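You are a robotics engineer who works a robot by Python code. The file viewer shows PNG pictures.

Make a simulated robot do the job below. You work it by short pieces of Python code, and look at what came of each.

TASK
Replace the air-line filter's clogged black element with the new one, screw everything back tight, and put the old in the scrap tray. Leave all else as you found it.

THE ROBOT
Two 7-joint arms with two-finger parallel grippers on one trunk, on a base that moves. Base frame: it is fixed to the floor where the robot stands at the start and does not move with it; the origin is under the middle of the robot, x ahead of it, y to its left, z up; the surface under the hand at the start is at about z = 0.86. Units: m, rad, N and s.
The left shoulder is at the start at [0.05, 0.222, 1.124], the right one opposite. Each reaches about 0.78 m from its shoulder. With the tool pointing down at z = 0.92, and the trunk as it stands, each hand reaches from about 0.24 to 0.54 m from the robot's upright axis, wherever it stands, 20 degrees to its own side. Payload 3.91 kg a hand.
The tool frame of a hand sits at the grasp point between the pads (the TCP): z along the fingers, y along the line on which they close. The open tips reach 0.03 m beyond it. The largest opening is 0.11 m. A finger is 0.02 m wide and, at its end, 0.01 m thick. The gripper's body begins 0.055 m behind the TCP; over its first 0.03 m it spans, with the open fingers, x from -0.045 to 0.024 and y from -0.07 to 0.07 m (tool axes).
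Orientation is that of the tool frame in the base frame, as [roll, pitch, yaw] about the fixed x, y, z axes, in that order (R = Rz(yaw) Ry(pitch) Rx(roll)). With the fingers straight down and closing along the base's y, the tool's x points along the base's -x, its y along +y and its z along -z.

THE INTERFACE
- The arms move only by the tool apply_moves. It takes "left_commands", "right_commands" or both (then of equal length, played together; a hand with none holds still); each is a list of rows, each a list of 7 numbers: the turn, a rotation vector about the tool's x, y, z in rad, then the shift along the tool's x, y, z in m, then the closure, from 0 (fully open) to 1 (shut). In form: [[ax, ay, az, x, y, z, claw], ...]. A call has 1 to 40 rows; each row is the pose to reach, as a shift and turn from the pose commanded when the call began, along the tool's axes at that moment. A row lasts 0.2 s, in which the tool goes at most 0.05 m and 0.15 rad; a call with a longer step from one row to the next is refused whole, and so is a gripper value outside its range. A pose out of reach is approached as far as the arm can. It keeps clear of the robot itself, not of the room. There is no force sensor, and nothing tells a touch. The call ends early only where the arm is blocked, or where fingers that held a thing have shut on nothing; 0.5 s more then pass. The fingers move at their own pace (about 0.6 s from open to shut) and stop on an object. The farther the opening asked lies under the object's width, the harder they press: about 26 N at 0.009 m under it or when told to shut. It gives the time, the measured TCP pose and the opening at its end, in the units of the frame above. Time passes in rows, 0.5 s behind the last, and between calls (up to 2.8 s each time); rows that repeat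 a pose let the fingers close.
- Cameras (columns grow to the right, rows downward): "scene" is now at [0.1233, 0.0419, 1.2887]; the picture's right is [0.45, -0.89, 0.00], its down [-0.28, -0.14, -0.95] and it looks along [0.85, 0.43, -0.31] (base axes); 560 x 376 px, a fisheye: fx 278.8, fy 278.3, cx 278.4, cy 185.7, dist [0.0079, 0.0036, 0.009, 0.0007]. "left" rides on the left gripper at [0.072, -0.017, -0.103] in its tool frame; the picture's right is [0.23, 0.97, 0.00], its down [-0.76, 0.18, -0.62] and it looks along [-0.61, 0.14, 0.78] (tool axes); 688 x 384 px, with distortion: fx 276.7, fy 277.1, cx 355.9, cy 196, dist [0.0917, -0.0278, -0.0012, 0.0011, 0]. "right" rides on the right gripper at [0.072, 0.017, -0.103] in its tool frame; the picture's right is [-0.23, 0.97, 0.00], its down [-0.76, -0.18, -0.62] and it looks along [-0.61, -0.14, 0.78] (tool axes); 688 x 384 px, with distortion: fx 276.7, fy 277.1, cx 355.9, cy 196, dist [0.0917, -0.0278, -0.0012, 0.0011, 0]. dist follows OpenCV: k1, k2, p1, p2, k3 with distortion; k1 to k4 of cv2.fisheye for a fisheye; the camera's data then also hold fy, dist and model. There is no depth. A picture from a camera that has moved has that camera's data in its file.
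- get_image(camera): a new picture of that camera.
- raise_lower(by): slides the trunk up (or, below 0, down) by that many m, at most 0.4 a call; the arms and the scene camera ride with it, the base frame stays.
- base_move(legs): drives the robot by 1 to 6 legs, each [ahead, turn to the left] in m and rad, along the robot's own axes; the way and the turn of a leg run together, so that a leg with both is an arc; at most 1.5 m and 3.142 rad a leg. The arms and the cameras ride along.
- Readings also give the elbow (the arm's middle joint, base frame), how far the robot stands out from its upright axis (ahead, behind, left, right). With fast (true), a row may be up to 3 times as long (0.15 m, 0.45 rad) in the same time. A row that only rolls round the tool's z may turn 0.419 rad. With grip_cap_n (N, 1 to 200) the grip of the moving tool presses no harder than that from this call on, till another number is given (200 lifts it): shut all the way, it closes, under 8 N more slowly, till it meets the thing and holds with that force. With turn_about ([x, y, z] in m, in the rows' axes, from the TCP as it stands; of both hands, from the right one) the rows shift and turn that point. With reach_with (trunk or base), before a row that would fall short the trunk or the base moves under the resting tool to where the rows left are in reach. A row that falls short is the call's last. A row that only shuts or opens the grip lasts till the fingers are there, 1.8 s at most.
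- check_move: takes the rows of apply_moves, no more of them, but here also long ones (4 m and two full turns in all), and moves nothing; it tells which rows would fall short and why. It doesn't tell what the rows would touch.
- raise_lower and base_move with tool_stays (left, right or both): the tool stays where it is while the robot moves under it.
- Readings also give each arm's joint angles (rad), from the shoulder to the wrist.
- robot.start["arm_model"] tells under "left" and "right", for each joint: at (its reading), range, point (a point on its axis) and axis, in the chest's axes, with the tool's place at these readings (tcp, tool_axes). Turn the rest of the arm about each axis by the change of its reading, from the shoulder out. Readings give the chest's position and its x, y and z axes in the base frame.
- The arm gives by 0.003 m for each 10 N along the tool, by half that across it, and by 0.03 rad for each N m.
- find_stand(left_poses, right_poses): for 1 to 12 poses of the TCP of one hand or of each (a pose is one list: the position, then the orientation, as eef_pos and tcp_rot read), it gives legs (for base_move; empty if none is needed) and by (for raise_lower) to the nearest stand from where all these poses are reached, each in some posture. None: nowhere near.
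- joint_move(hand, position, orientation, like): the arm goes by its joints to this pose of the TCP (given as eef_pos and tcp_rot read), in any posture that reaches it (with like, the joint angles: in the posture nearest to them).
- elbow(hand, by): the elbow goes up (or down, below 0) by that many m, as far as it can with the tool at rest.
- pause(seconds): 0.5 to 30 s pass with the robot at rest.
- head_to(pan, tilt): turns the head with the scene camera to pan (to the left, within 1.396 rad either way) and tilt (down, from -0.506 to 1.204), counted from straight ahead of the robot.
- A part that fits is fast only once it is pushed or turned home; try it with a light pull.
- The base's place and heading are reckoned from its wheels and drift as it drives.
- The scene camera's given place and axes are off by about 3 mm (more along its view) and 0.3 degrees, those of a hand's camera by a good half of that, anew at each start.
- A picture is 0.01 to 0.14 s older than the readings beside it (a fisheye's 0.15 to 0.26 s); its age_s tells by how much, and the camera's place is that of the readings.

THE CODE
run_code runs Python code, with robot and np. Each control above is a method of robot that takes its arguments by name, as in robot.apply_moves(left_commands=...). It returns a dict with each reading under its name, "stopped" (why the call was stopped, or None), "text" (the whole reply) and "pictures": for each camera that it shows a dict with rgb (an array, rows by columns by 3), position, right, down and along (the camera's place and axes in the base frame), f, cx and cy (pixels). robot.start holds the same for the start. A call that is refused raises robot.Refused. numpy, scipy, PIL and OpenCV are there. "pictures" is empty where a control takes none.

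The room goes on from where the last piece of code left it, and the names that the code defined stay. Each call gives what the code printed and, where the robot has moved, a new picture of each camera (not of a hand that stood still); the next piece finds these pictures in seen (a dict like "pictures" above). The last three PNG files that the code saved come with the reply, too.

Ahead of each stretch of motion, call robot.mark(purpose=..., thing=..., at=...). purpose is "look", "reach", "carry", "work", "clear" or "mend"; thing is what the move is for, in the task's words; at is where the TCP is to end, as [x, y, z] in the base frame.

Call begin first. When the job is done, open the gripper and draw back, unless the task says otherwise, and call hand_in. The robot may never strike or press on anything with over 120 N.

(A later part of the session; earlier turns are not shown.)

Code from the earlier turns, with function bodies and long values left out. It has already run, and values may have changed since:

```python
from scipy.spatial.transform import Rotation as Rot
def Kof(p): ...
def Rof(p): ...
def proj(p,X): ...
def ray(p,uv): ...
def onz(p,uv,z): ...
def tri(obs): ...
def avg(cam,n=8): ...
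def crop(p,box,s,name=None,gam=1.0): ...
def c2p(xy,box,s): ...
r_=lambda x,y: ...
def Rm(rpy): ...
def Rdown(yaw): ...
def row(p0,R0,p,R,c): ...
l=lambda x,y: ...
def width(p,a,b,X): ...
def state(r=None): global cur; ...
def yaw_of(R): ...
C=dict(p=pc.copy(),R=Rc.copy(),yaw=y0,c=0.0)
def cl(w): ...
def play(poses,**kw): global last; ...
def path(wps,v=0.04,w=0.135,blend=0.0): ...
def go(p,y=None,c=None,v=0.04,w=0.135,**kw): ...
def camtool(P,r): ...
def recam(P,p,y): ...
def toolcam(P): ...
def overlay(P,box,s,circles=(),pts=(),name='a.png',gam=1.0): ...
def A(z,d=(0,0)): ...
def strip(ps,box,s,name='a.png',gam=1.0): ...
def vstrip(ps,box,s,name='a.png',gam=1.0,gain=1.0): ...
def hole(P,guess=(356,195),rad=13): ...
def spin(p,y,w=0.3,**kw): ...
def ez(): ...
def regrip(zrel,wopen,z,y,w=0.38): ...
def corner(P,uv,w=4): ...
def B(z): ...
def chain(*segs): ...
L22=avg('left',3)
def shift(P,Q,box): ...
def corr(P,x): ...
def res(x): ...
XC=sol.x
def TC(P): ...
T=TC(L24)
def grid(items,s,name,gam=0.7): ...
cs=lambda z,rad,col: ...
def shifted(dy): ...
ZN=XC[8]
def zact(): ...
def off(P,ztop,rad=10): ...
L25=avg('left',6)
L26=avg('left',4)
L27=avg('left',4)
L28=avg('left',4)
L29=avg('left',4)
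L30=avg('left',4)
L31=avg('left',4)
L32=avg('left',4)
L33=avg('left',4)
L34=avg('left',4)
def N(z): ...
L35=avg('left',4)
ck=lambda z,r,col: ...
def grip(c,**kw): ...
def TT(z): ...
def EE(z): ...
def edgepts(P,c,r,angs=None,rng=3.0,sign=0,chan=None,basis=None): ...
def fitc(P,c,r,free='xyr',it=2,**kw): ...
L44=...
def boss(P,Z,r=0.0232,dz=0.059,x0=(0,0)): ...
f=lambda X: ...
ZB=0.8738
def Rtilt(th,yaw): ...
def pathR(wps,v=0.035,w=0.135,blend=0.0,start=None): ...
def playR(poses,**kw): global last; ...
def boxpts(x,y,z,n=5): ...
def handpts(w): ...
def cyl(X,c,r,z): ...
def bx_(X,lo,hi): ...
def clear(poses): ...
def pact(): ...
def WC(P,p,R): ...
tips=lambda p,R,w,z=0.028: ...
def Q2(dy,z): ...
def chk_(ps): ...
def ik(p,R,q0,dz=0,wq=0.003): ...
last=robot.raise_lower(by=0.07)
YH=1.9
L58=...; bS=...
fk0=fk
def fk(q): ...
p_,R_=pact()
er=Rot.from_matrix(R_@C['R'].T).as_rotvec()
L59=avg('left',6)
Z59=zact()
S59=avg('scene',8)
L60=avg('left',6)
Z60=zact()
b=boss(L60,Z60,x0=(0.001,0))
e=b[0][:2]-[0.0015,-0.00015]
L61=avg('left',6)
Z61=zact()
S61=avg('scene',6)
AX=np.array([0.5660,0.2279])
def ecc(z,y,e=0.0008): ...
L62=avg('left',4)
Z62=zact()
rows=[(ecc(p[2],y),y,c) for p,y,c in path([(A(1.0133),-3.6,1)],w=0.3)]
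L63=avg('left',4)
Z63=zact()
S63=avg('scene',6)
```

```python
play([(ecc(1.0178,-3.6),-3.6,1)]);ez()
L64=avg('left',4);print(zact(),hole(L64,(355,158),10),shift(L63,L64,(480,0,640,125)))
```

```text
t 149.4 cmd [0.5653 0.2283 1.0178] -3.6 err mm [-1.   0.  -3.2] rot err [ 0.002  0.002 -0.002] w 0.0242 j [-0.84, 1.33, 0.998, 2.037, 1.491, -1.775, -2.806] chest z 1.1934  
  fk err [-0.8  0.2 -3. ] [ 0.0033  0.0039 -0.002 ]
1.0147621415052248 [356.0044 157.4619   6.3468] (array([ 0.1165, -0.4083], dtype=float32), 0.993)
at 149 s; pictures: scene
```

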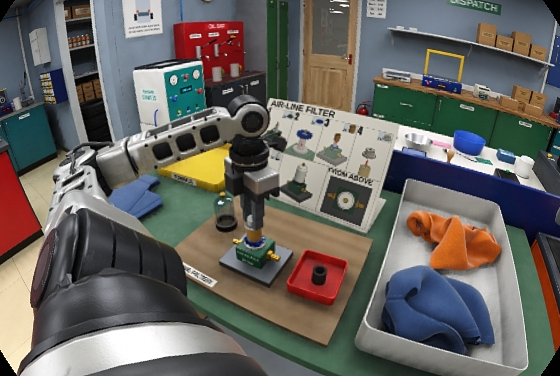

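```python
def regrip(zrel,wopen,z,y,w=0.38,**kw):
    y1=C['yaw'];c=cl(wopen);p1=np.r_[C['p'][:2],zrel]
    rows=[(p1,y1,C['c']),(p1,y1,c)]
    sv=dict(C);C.update(p=p1,c=c);mid=path([(A(z),y,c)],w=w);C.update(sv)
    return play(rows+mid+[(mid[-1][0],mid[-1][1],1.0)],**kw)
def flute(P):
    Tc=TC(P);uv=hole(P,(355,159),10);h=onz(Tc,uv[:2],0.0165)
    pts=edgepts(Tc,h,0.0127,angs=np.arange(118,243,2),rng=3,sign=-1,chan=(0.5,0,0.5));D=ray(Tc,pts)
    X=Tc['position']+D*((h[2]-Tc['position'][2])/D[:,2])[:,None]-h;a=np.arctan2(X[:,1],X[:,0]);r=np.hypot(X[:,0],X[:,1])
    M=np.c_[np.ones(len(a)),np.cos(a),np.sin(a),np.cos(12*a),np.sin(12*a)];k=np.linalg.lstsq(M,r,rcond=None)[0]
    return 'phase %.1f deg amp %.2f mm hole %s'%(np.degrees(np.arctan2(k[4],k[3]))/12,np.hypot(k[3],k[4])*1e3,np.round(uv,2))
for P in (L25,L26,L27,L28,L62,L63): print(flute(P))
regrip(1.0146,0.038,1.0135,YH,grip_cap_n=10);ez()
L65=avg('left',4);z1=zact();print(z1,flute(L65),boss(L65,z1,x0=(0.001,0)))
spin(A(z1-0.0012),-3.6,w=0.3);ez()
L66=avg('left',4);z1=zact();print(z1,flute(L66),boss(L66,z1,x0=(0.001,0)))
strip([L65,L66],(295,55,415,200),6)
```

```text
phase -5.2 deg amp 0.24 mm hole [352.86 157.99   6.28]
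phase -7.2 deg amp 0.24 mm hole [355.1  160.36   6.28]
phase -3.9 deg amp 0.30 mm hole [355.42 160.74   6.09]
phase -5.0 deg amp 0.41 mm hole [354.8  160.76   6.27]
phase -5.0 deg amp 0.29 mm hole [355.86 157.24   6.35]
phase -2.6 deg amp 0.31 mm hole [356.01 157.45   6.32]
t 154.9 cmd [0.566  0.2279 1.0135] 1.9 err mm [-0.7 -0.2 -0. ] rot err [-0.    -0.003  0.004] w 0.0253 j [-0.724, 1.311, 0.906, 2.032, 1.466, -1.803, 2.691] chest z 1.1937 STOP stopped in row 19 (left hand): the held thing left the tool; the commanded pose is now the measured one
  fk err [0.5 0.6 0.7] [ 0.0009 -0.001   0.0024]
1.013977150373012 phase 7.7 deg amp 0.29 mm hole [355.82 158.5    6.31] (array([ 0.0018, -0.0004,  0.0767]), np.float64(0.023110162886756894), 0.042, 38)
t 159.2 cmd [0.566  0.2279 1.0128] -3.6 err mm [-0.3  0.9  0. ] rot err [-0.003  0.002 -0.001] w 0.0251 j [-0.815, 1.33, 0.972, 2.026, 1.489, -1.772, -2.81] chest z 1.1934  
  fk err [0.7 0.5 0.6] [-0.0022  0.0051  0.0009]
1.0131906770489965 phase 2.7 deg amp 0.29 mm hole [355.49 160.61   6.5 ] (array([ 0.0008, -0.0005,  0.0759]), np.float64(0.023055836657854916), 0.052, 38)
at 159 s; pictures: scene, a.png
```

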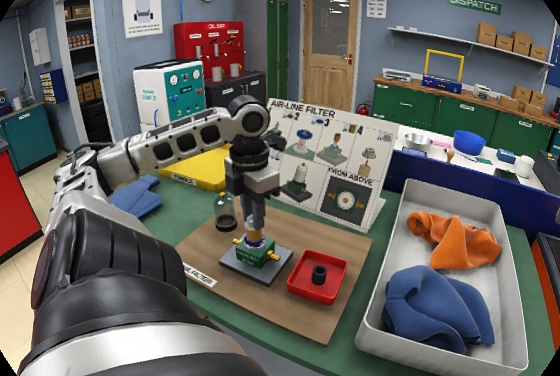

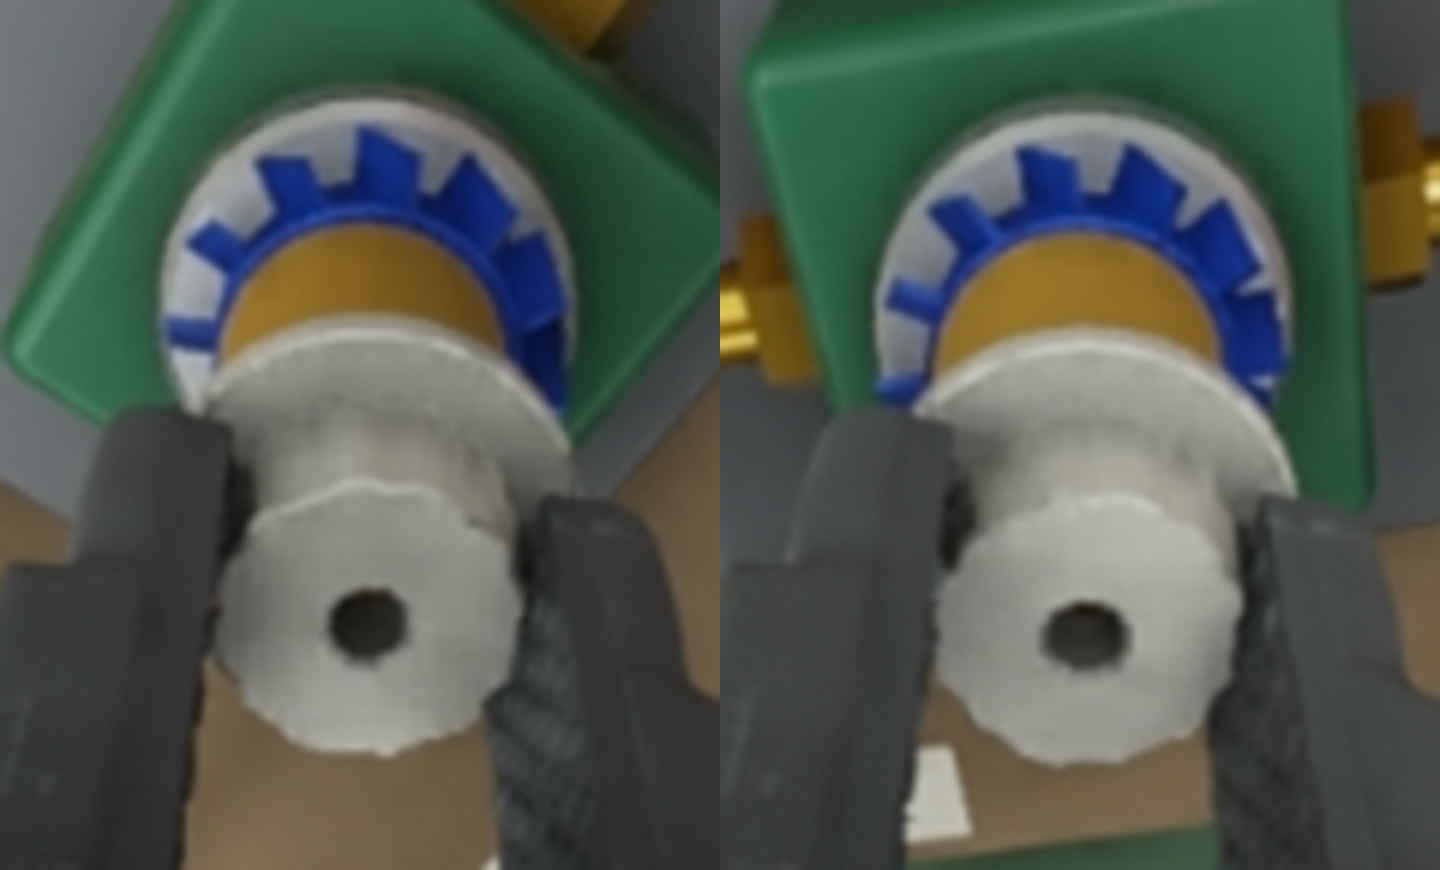

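```python
def flange(P,z):
    return fitc(TC(P),[0,-0.0002,z],0.0195,free='xy',angs=np.arange(-35,36,3),sign=-1,chan=(0,0,1),rng=4)
def bossf(P,z):
    return fitc(TC(P),[0.001,-0.0003,z],0.0232,free='xy',angs=np.arange(-60,61,4),sign=-1,chan=(1,0,0),rng=3)
def hub(P,z):
    return fitc(TC(P),[0.001,-0.0003,z],0.015,free='xy',angs=np.arange(-50,51,4),sign=1,chan=(-1,0,1),rng=4)
ims=[]
for nm,P in (('0',L26),('.88',L29),('1.77',L31),('2.65',L33),('L63',L63),('L66',L66)):
    f_=flange(P,0.033)[0];b_=bossf(P,0.076)[0];h_=hub(P,0.065)[0];uv=hole(P,(355,159),10);hh=onz(T,uv[:2],0.0165)
    print(nm,np.round(np.array([hh[0],f_[0],b_[0],h_[0],b_[0]-f_[0],b_[0]-hh[0]])*1e3,2))
    ims.append((P,(int(uv[0])-9,int(uv[1])-9,int(uv[0])+11,int(uv[1])+11)))
grid(ims,12,'a.png',gam=0.6)
S66=avg('scene',6)
strip([S63,S66],bS,9,'b.png')
```

```text
0 [-0.69 -0.46  0.28  0.32  0.74  0.98]
.88 [0.21 0.26 0.99 1.11 0.73 0.78]
1.77 [-0.4  -0.15  1.09  1.2   1.25  1.5 ]
2.65 [-0.36 -0.19  1.17  1.36  1.36  1.53]
L63 [1.04 1.21 2.62 2.75 1.41 1.57]
L66 [-0.8  -0.56  0.65  0.79  1.21  1.45]
at 159 s; pictures: a.png, b.png
```

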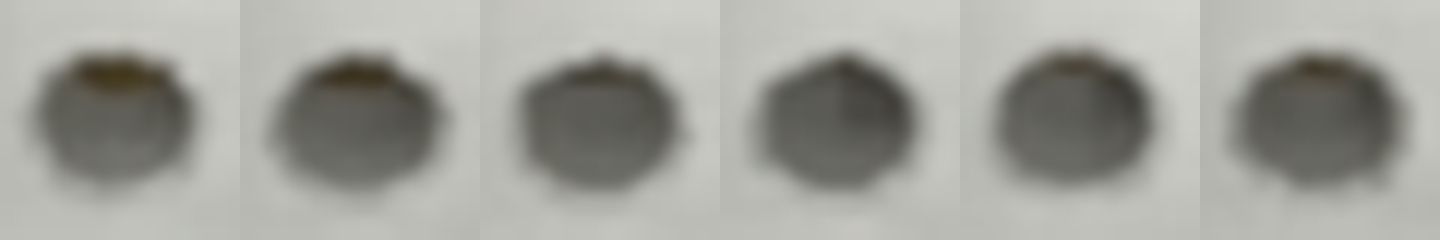

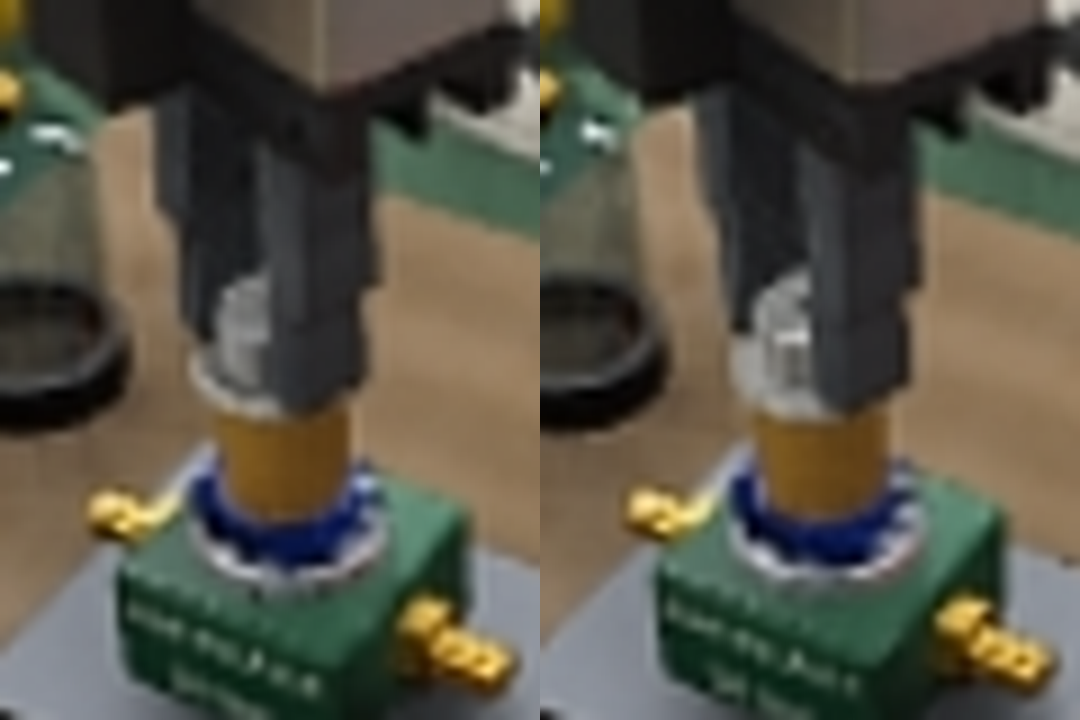

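```python
def windback(zrel,wopen,z,y,w=0.38):
    y1=C['yaw'];c=cl(wopen);p1=np.r_[C['p'][:2],zrel]
    rows=([(p1,y1,C['c'])] if abs(zrel-C['p'][2])>1e-6 else [])+[(p1,y1,c)]
    sv=dict(C);C.update(p=p1,c=c);mid=path([(A(z),y,c)],w=w);C.update(sv)
    return play(rows+mid)
def holes(ps,name='b.png'):
    ims=[]
    for P in ps:
        uv=hole(P,(355,159),10);ims.append((P,(int(uv[0])-9,int(uv[1])-9,int(uv[0])+11,int(uv[1])+11)))
    grid(ims,12,name,gam=0.6)
windback(C['p'][2],0.038,1.0128,YH)
grip(1.0,grip_cap_n=14);ez()
L67=avg('left',4);z1=zact();print(z1,flute(L67),boss(L67,z1,x0=(0.001,0)))
if not last['stopped']:
    spin(A(1.0119),-3.6,w=0.3);ez()
L68=avg('left',4);z1=zact();print(z1,flute(L68),boss(L68,z1,x0=(0.001,0)))
strip([L67,L68],(295,55,415,200),6)
holes([L26,L29,L31,L63,L66,L68])
```

```text
t 163.3 cmd [0.566  0.2279 1.0128] 1.9 err mm [-0.6 -0.9 -0.7] rot err [-0.002  0.004  0.008] w 0.0381 j [-0.686, 1.307, 0.871, 2.025, 1.461, -1.81, 2.693] chest z 1.1938  
t 164.5 cmd [0.566  0.2279 1.0128] 1.9 err mm [ 0.4 -1.6 -0.9] rot err [-0.002  0.005  0.005] w 0.025 j [-0.686, 1.307, 0.871, 2.025, 1.464, -1.812, 2.686] chest z 1.1938  
  fk err [0.8 0.2 0.1] [-0.0018  0.0066  0.0003]
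1.0125453229349084 phase 6.1 deg amp 0.20 mm hole [355.22 160.15   6.22] (array([ 0.0009, -0.0008,  0.0752]), np.float64(0.023079772597098626), 0.049, 38)
t 168.9 cmd [0.566  0.2279 1.0119] -3.6 err mm [-1.1 -0.1  1.9] rot err [0.    0.004 0.004] w 0.0247 j [-0.826, 1.332, 0.979, 2.028, 1.489, -1.768, -2.806] chest z 1.1928  
  fk err [0.6 0.2 1.1] [-0.0005  0.0043  0.0026]
1.0132845739255594 phase 0.2 deg amp 0.21 mm hole [355.66 159.47   6.3 ] (array([ 0.001 , -0.0004,  0.076 ]), np.float64(0.02324047340628614), 0.052, 38)
at 169 s; pictures: scene, a.png, b.png
```

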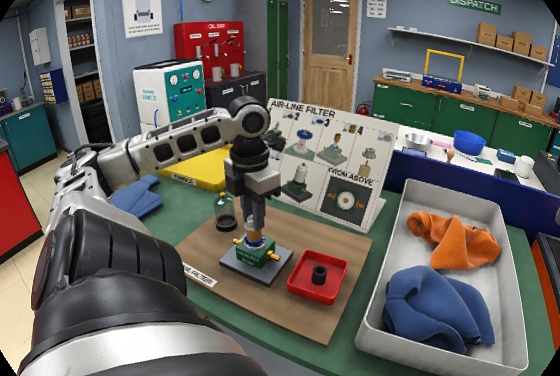

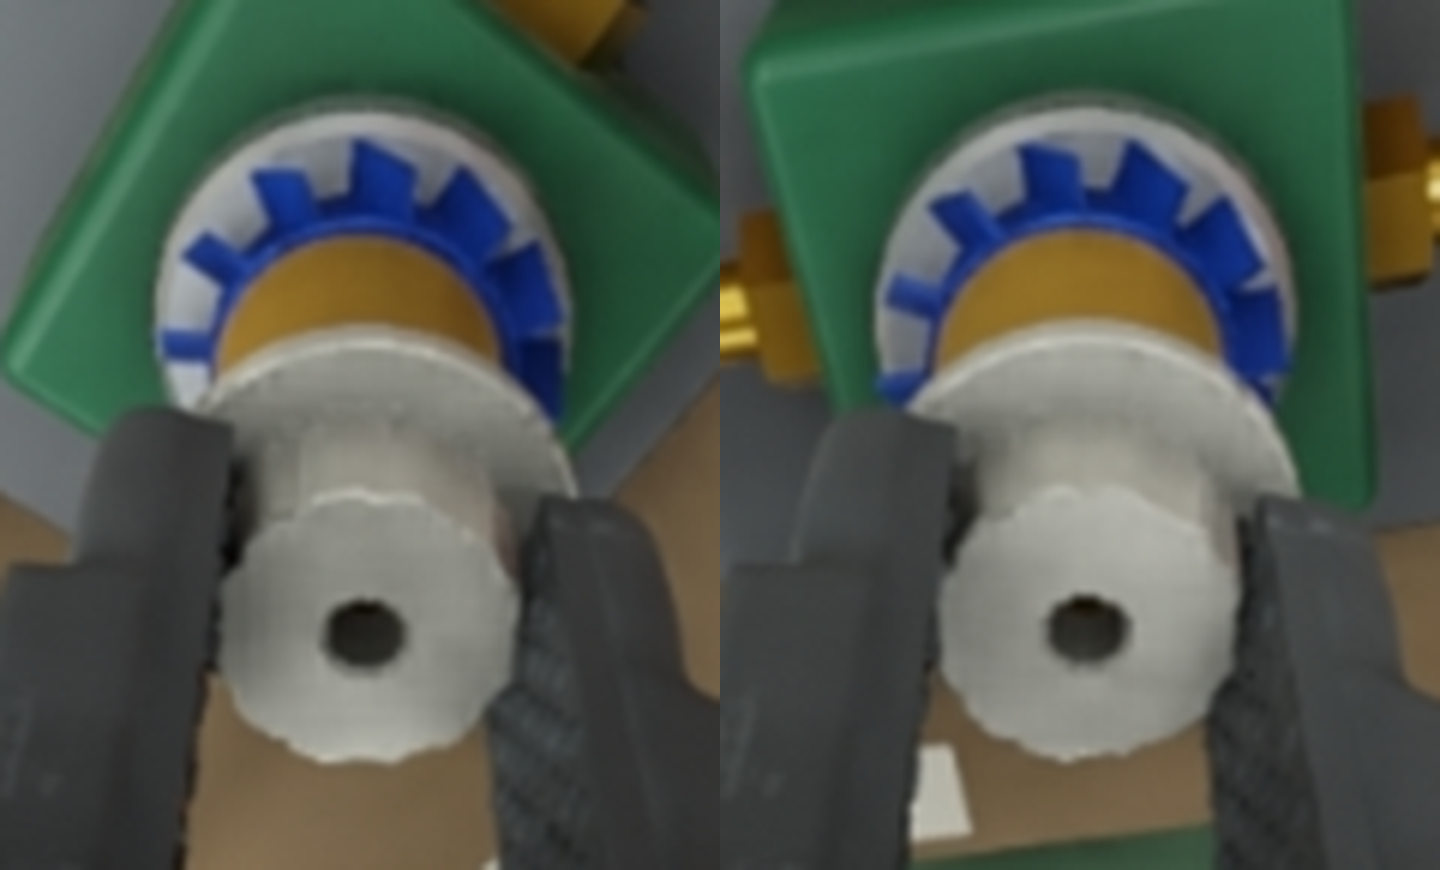

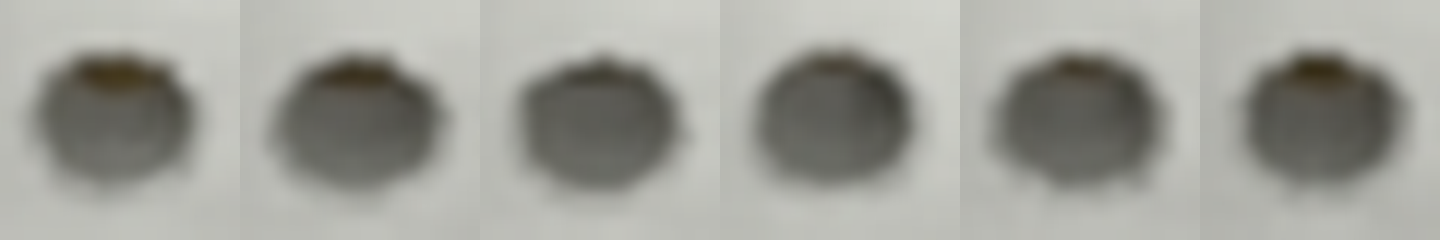

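```python
def phase(P): return float(flute(P).split()[1])
wrap=lambda a,per:(a+per/2)%per-per/2
windback(1.0125,0.038,1.0122,YH)
grip(1.0);ez()
seqL=[avg('left',3)];print(zact(),flute(seqL[-1]))
for k,st_ in enumerate((1.31,0.785,0.785,0.785,0.785)):
    spin(A(1.012),C['yaw']-st_,w=0.22);ez()
    seqL.append(avg('left',3));dp=wrap(phase(seqL[-1])-phase(seqL[-2]),30);print(zact(),flute(seqL[-1]),'change',dp)
    if abs(dp)>7 or last['stopped']: break
strip(seqL,(320,125,392,192),1400/72/len(seqL))
```

```text
t 173.0 cmd [0.566  0.2279 1.0122] 1.9 err mm [-0.9  0.9  1.6] rot err [-0.002  0.003  0.004] w 0.038 j [-0.684, 1.3, 0.871, 2.028, 1.459, -1.812, 2.686] chest z 1.1952  
t 173.9 cmd [0.566  0.2279 1.0122] 1.9 err mm [-0.8  0.9  1.6] rot err [-0.002  0.003  0.006] w 0.0252 j [-0.684, 1.3, 0.871, 2.026, 1.459, -1.812, 2.686] chest z 1.1952  
  fk err [ 0.8  1.1 -0.1] [-0.0039  0.0039  0.0049]
1.0126610031170236 phase 7.1 deg amp 0.30 mm hole [355.54 158.42   6.32]
t 175.7 cmd [0.566  0.2279 1.012 ] 0.59 err mm [0.  0.3 0.8] rot err [-0. -0. -0.] w 0.0252 j [-0.714, 1.311, 0.892, 2.028, 1.463, -1.799, 1.377] chest z 1.1943  
  fk err [1.5 0.2 0.6] [-0.0005 -0.0007  0.0002]
1.0126964380096983 phase 7.8 deg amp 0.22 mm hole [355.73 158.82   6.47] change 0.6999999999999993
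t 177.1 cmd [0.566  0.2279 1.012 ] -0.195 err mm [ 0.  -0.2  0.7] rot err [-0.003 -0.003  0.002] w 0.0252 j [-0.74, 1.311, 0.918, 2.032, 1.468, -1.792, 0.592] chest z 1.193  
  fk err [1.  0.3 1.6] [-0.0043 -0.0046  0.0002]
1.0133234051076208 phase 7.2 deg amp 0.18 mm hole [355.61 158.69   6.28] change -0.5999999999999996
t 178.5 cmd [0.566  0.2279 1.012 ] -0.98 err mm [ 0.3 -0.3  1.1] rot err [-0.006 -0.001  0.   ] w 0.0252 j [-0.754, 1.314, 0.925, 2.03, 1.473, -1.785, -0.19] chest z 1.1946  
  fk err [0.8 0.  0.6] [-0.0062 -0.0011  0.0034]
1.0127789635458575 phase 5.1 deg amp 0.24 mm hole [355.55 160.32   5.79] change -2.1000000000000014
t 179.8 cmd [0.566  0.2279 1.012 ] -1.765 err mm [-0.4 -1.   0.1] rot err [ 0.002 -0.001  0.006] w 0.025 j [-0.766, 1.319, 0.929, 2.03, 1.471, -1.782, -0.972] chest z 1.1936  
  fk err [ 0.8  0.5 -0.3] [0.0009 0.0002 0.0041]
1.01180358616175 phase 4.9 deg amp 0.21 mm hole [355.64 160.81   6.27] change -0.1999999999999993
t 181.1 cmd [0.566  0.2279 1.012 ] -2.55 err mm [ 0.  -0.9 -0. ] rot err [-0.004  0.002  0.01 ] w 0.025 j [-0.789, 1.323, 0.949, 2.028, 1.48, -1.777, -1.752] chest z 1.1931  
  fk err [0.6 0.6 0.2] [-0.0018  0.0033  0.0099]
1.0121464777498475 phase -7.0 deg amp 0.22 mm hole [354.84 161.02   6.17] change -11.9
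at 181 s; pictures: scene, left, a.png
```

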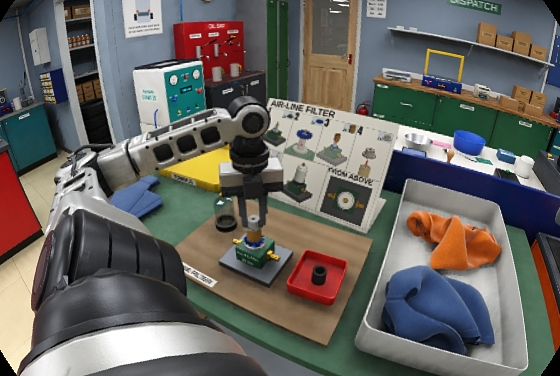

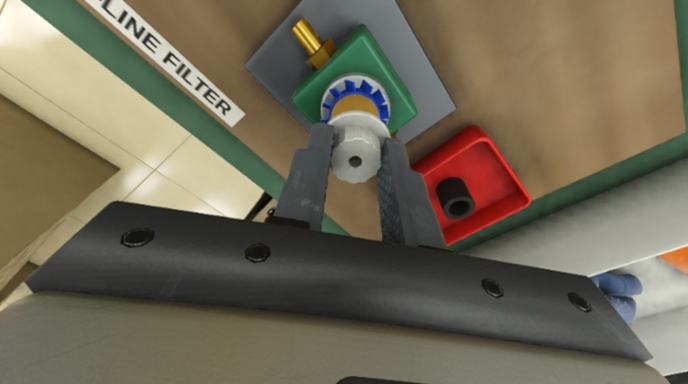

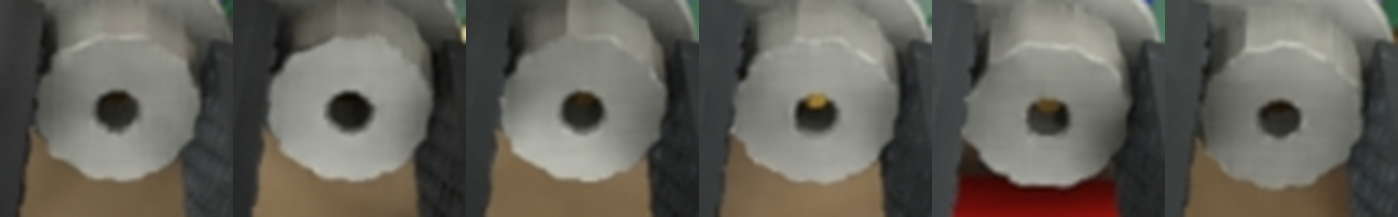

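```python
grip(1.0,grip_cap_n=200)
seqT=[avg('left',4)];print(flute(seqT[-1]))
for k in range(4):
    y1=C['yaw'];play([(A(1.012),y1-0.1,1),(A(1.012),y1-0.2,1)]);ez()
    seqT.append(avg('left',4));dp=wrap(phase(seqT[-1])-phase(seqT[-2]),30);print(flute(seqT[-1]),'change',dp)
    if abs(dp)>8.5 or last['stopped']: break
strip(seqT,(320,125,392,192),min(8,1400/72/len(seqT)))
S70=avg('scene',6);crop(S70,bS,11,'c.png')
holes([L26,L29,L68,seqT[-1]])
```

```text
t 181.5 cmd [0.566  0.2279 1.012 ] -2.55 err mm [ 0. -1. -0.] rot err [-0.002 -0.     0.007] w 0.0246 j [-0.789, 1.323, 0.949, 2.028, 1.478, -1.775, -1.756] chest z 1.1931  
phase -4.9 deg amp 0.25 mm hole [354.78 161.02   6.2 ]
t 182.3 cmd [0.566  0.2279 1.012 ] -2.75 err mm [-0.2 -1.2  0. ] rot err [-0.003 -0.001  0.012] w 0.025 j [-0.782, 1.321, 0.944, 2.03, 1.477, -1.777, -1.951] chest z 1.1931  
  fk err [0.7 0.2 0.3] [-0.0026  0.0001  0.0101]
phase -13.9 deg amp 0.29 mm hole [354.9  160.92   6.27] change -9.0
at 182 s; pictures: scene, left, a.png, c.png, b.png
```

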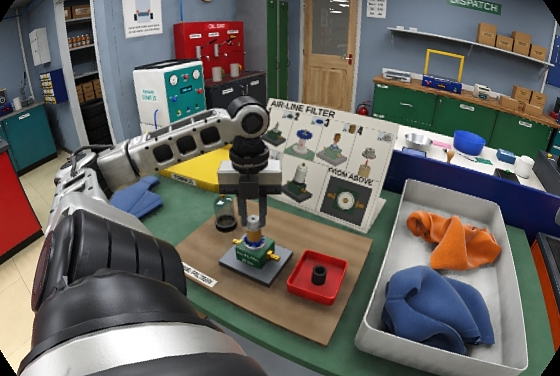

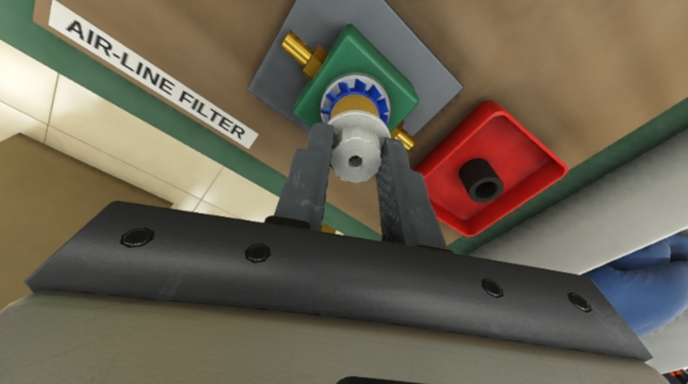

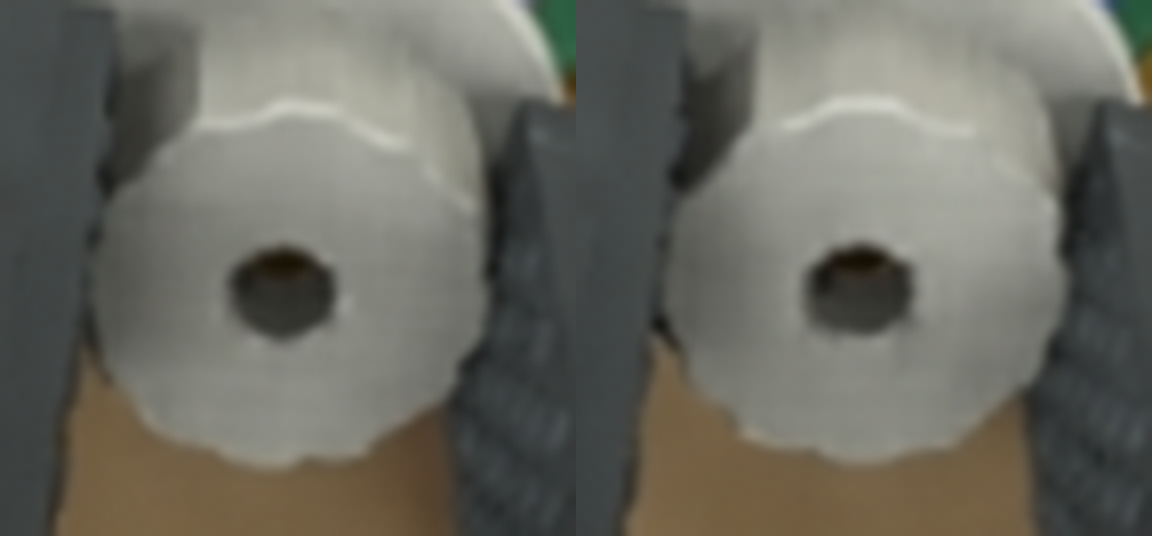

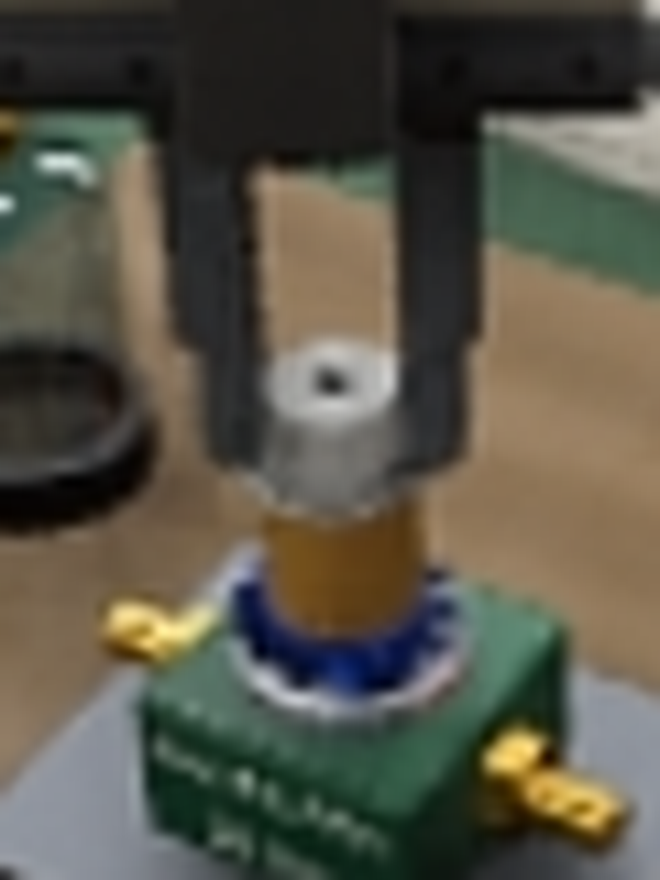

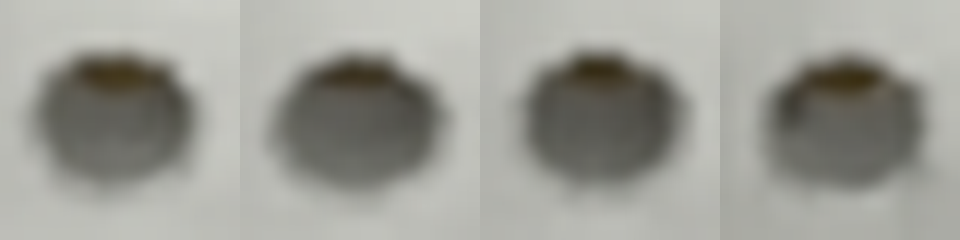

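```python
y1=C['yaw'];play([(A(1.012),y1-0.1,1),(A(1.012),y1-0.22,1)]);ez()
seqT.append(avg('left',4));dp=wrap(phase(seqT[-1])-phase(seqT[-2]),30);print(flute(seqT[-1]),'change',dp,'world',(phase(seqT[-1])-np.degrees(C['yaw']+0.01))%30)
# the bowl's place, from pictures already taken
ob=[]
for P,uv in [(L34,(626,143)),(L35,(590,120.5)),(L44,(651,43)),(L58,(209,166))]:
    g=P['rgb'][...,0]-P['rgb'][...,2];ob.append((corr(P,XC),np.array(uv,float)))
print(tri(ob))
```

```text
t 183.0 cmd [0.566  0.2279 1.012 ] -2.97 err mm [0.2 0.6 0.9] rot err [ 0.002 -0.001  0.007] w 0.0245 j [-0.777, 1.323, 0.939, 2.03, 1.475, -1.778, -2.175] chest z 1.1931  
  fk err [ 1.1 -0.   0.4] [-0.0001 -0.001   0.0042]
phase 3.4 deg amp 0.26 mm hole [354.77 161.28   6.23] change -12.700000000000003 world 22.995507358723728
(array([0.6461, 0.3626, 0.9684]), [array([-1.2,  0.4]), array([-0.4, -1.1]), array([-0.5,  0.6]), array([-0.8,  0.7])])
at 183 s; pictures: scene, left
```

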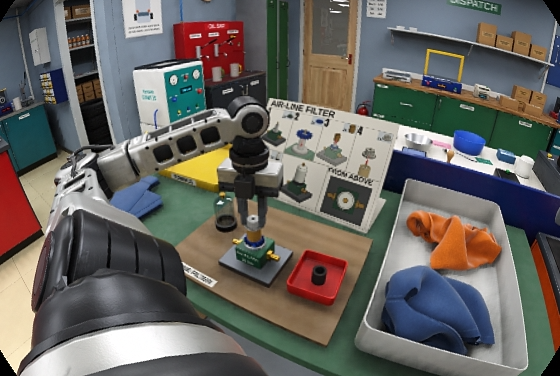

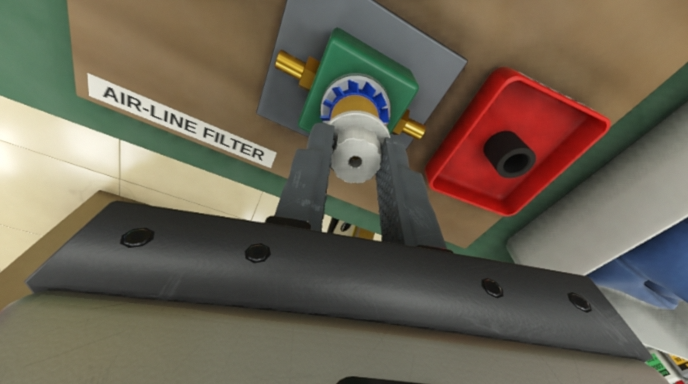

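```python
crop(seqT[-1],(500,55,620,135),9,'c.png')
BW=np.array([0.6455,0.3615]);c=cl(0.074);y1=C['yaw'];yB=0.3
robot.mark(purpose='clear',thing='element retaining nut',at=list(A(1.04)))
grip(cl(0.05))
rows=path([(A(1.042),y1+0.35,cl(0.06)),(B(1.035),-0.5,c),(B(0.985),yB-0.15,c)],v=0.03,w=0.145,blend=1.5)
t=robot.check_move(left_commands=[row(C['p'],C['R'],p,Rdown(y),float(cc)) for p,y,cc in rows])['text'];print(len(rows),t)
if last['left_grip_width']>0.045 and 'every row' in t:
    robot.mark(purpose='reach',thing='filter bowl',at=list(B(0.9285)))
    play(rows);ez();print([x for x in last['text'].split('\n') if 'reach' in x])
    L71=avg('left',6);Z71=zact()
    overlay(TC(L71),(285,30,425,200),6,[ck(Z71-0.9728,.007,'red'),ck(Z71-ZB,.028,'cyan'),ck(Z71-ZB-0.016,.028,'cyan')],gam=0.7)
```

```text
t 183.5 cmd [0.566  0.2279 1.012 ] -2.97 err mm [0.  0.9 0.4] rot err [ 0.002 -0.001  0.005] w 0.0496 j [-0.777, 1.319, 0.941, 2.03, 1.473, -1.782, -2.178] chest z 1.1931  
23 every row is in reach
t 188.6 cmd [0.6455 0.3615 0.985 ] 0.15 err mm [-0.3  1.4  0.6] rot err [0.002 0.005 0.01 ] w 0.0748 j [-0.754, 1.361, 0.885, 1.436, 1.403, -1.674, 0.393] chest z 1.1942  
  fk err [0.1 3.  0.8] [0.0014 0.006  0.0097]
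[]
at 189 s; pictures: scene, left, c.png, a.png
```

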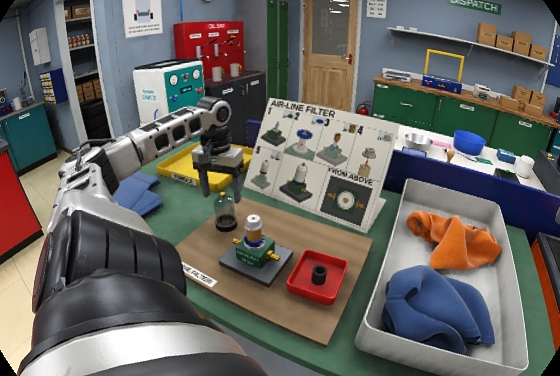

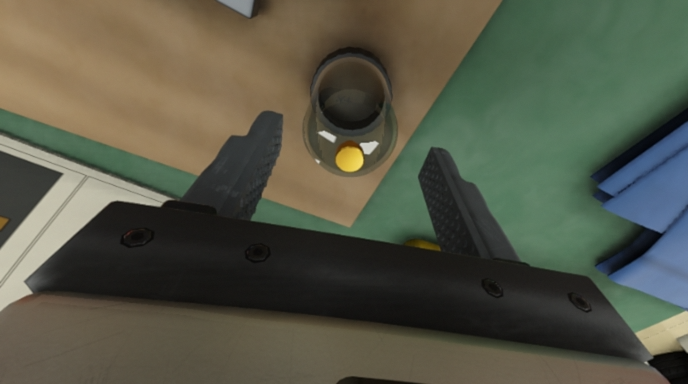

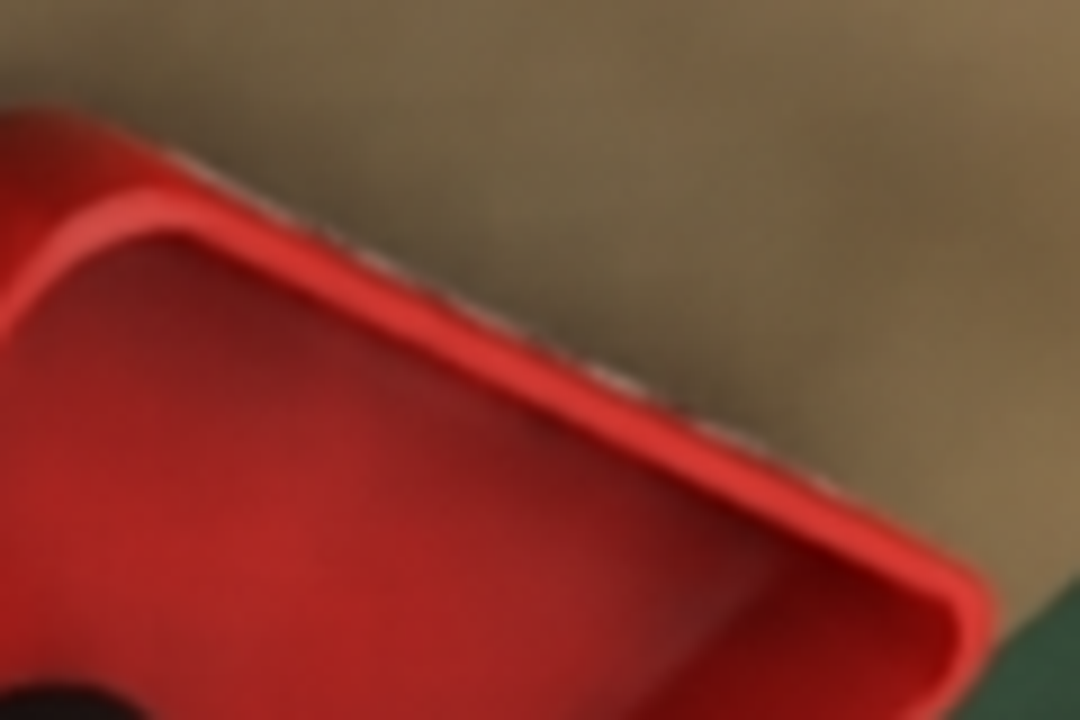

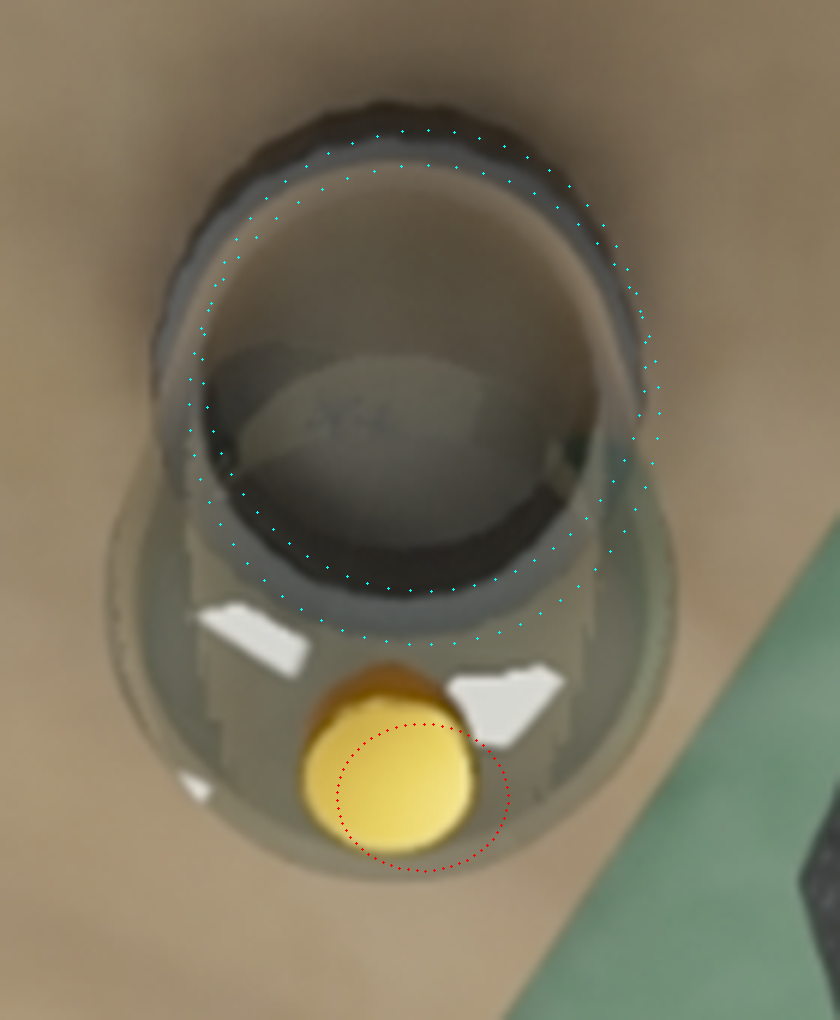

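```python
kb=onz(T,c2p((388,773),(285,30),6),Z71-0.9728);print(kb)
BW=BW+(C['R']@np.array([kb[0],kb[1]+0.0003,0]))[:2]+[0,0.0012]
def ring(P,z=0.0545): return fitc(TC(P),[0,-0.0003,z],0.0292,free='xy',angs=np.arange(-50,51,2),sign=1,chan=(0.2,0.8,0),rng=3.5)
play(path([(B(0.9285),yB,c)],v=0.02));ez()
L72=avg('left',6);Z72=zact();print(Z72,ring(L72,Z72-ZB),ring(L22,0.9283-ZB))
strip([L22,L72],(280,60,430,250),4.5,gam=0.7)
```

```text
[ 0.0018 -0.0036  0.0129]
t 189.9 cmd [0.6442 0.3591 0.9285] 0.3 err mm [-1.   1.8  1.1] rot err [0.003 0.002 0.005] w 0.0748 j [-0.759, 1.353, 0.712, 1.428, 1.422, -1.492, 0.55] chest z 1.1942  
  fk err [-0.2  1.6  1.8] [0.0011 0.0008 0.0031]
0.9300540766293445 (array([-0.001 , -0.0008,  0.0563]), 0.0292, 0.191, 51) (array([ 0.0004, -0.0004,  0.0545]), 0.0292, 0.147, 51)
at 190 s; pictures: scene, left, a.png
```

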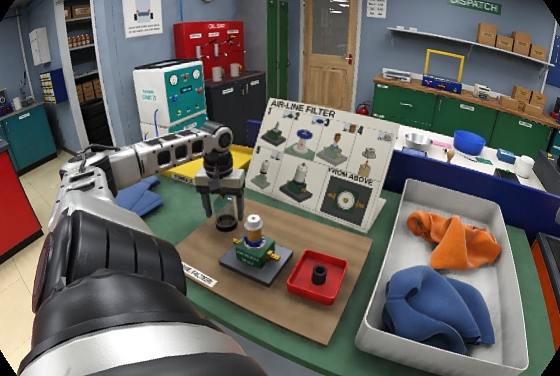

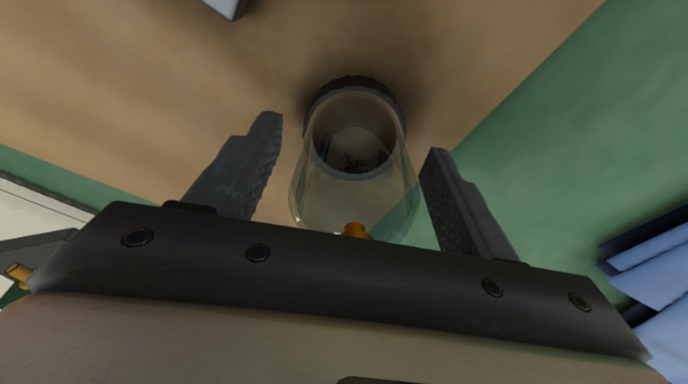

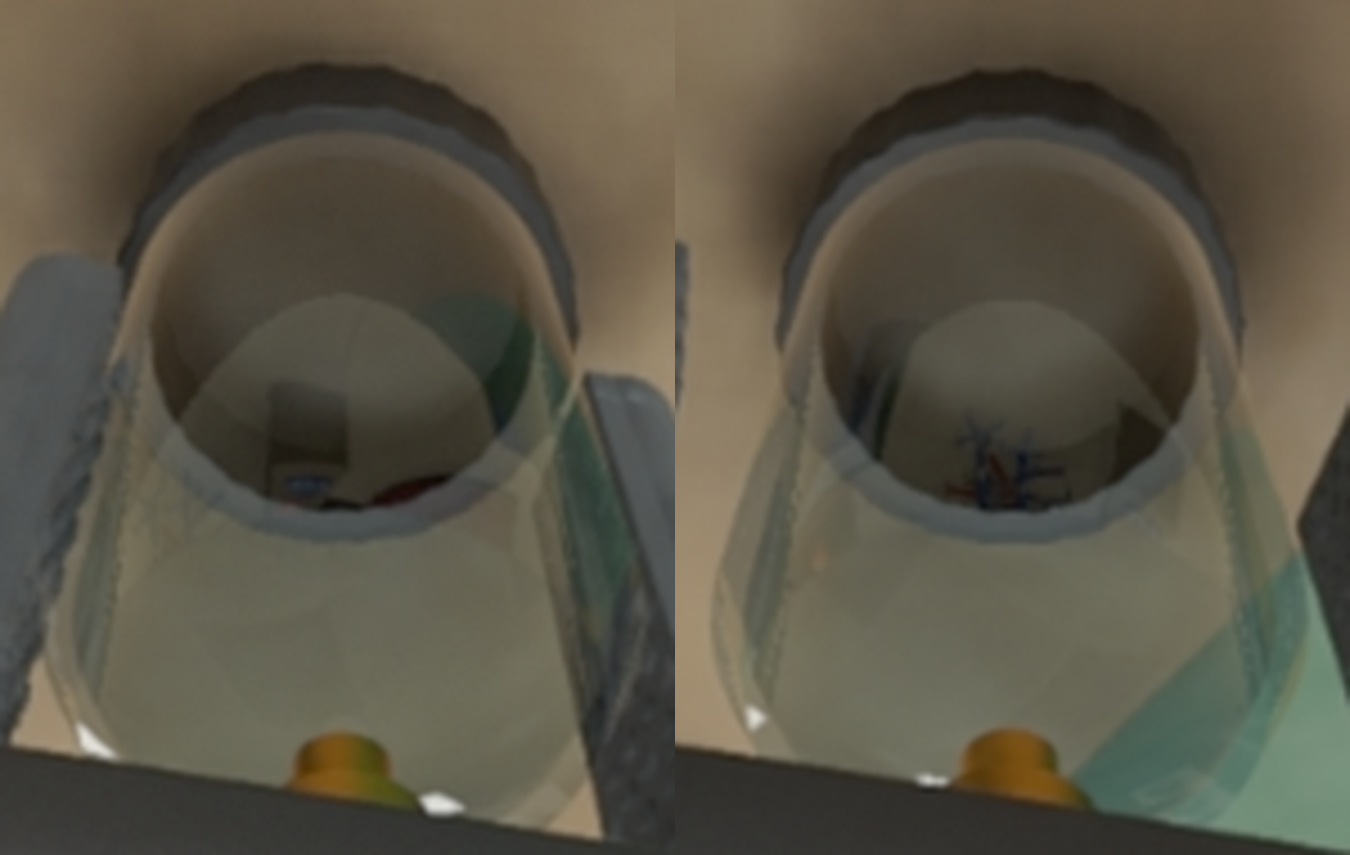

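```python
BW=BW+(C['R']@np.array([-0.0011,-0.0005,0]))[:2]
play([(B(0.9285),yB,c),(B(0.9285),yB,1.0)]);ez()
L73=avg('left',4);Z73=zact();print(Z73,ring(L73,Z73-ZB))
rows=path([(B(0.945),yB+0.05,1),(B(1.01),0.7,1),(np.r_[AX+0.55*(BW-AX),1.072],1.3,1),(A(1.074),YH-0.05,1),(A(1.062),YH,1)],v=0.028,blend=0.8)
t=robot.check_move(left_commands=[row(C['p'],C['R'],p,Rdown(y),float(cc)) for p,y,cc in rows])['text'];print(len(rows),t)
if 0.05<last['left_grip_width']<0.055 and 'every row' in t:
    robot.mark(purpose='carry',thing='filter bowl',at=list(A(0.992)))
    play(rows);ez();print([x for x in last['text'].split('\n') if 'reach' in x])
    L74=avg('left',6);Z74=zact();S74=avg('scene',6);print(Z74,ring(L74,Z73-ZB),fitc(TC(L74),[0,0,Z74-(ZN-0.059)],0.0232,free='xy',angs=np.arange(-60,61,4),sign=-1,chan=(1,0,0),rng=4))
    strip([L73,L74],(280,30,430,250),4.5,gam=0.7)
    crop(S74,(bS[0],bS[1]-25,bS[2],bS[3]),9,'b.png')
```

```text
t 191.1 cmd [0.6454 0.359  0.9285] 0.3 err mm [-2.1  0.7  0. ] rot err [0.003 0.004 0.005] w 0.0526 j [-0.794, 1.368, 0.723, 1.421, 1.443, -1.473, 0.552] chest z 1.1947  
  fk err [-0.7  1.6  0.4] [-0.0001  0.0029  0.0051]
0.9287638098860328 (array([-0.0002, -0.0001,  0.055 ]), 0.0292, 0.149, 51)
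14 every row is in reach
t 194.4 cmd [0.566  0.2279 1.062 ] 1.9 err mm [-0.5 -0.7  1.7] rot err [ 0.002  0.001 -0.   ] w 0.0526 j [-0.63, 1.363, 0.969, 2.011, 1.553, -1.939, 2.716] chest z 1.1947  
  fk err [ 0.7 -0.6  1.8] [ 0.0017 -0.0004  0.0007]
[]
1.0637968067670733 (array([-0.0003, -0.0002,  0.055 ]), 0.0292, 0.184, 51) (array([-0.0002, -0.0006,  0.1265]), 0.0232, 0.07, 31)
at 194 s; pictures: scene, left, a.png, b.png
```

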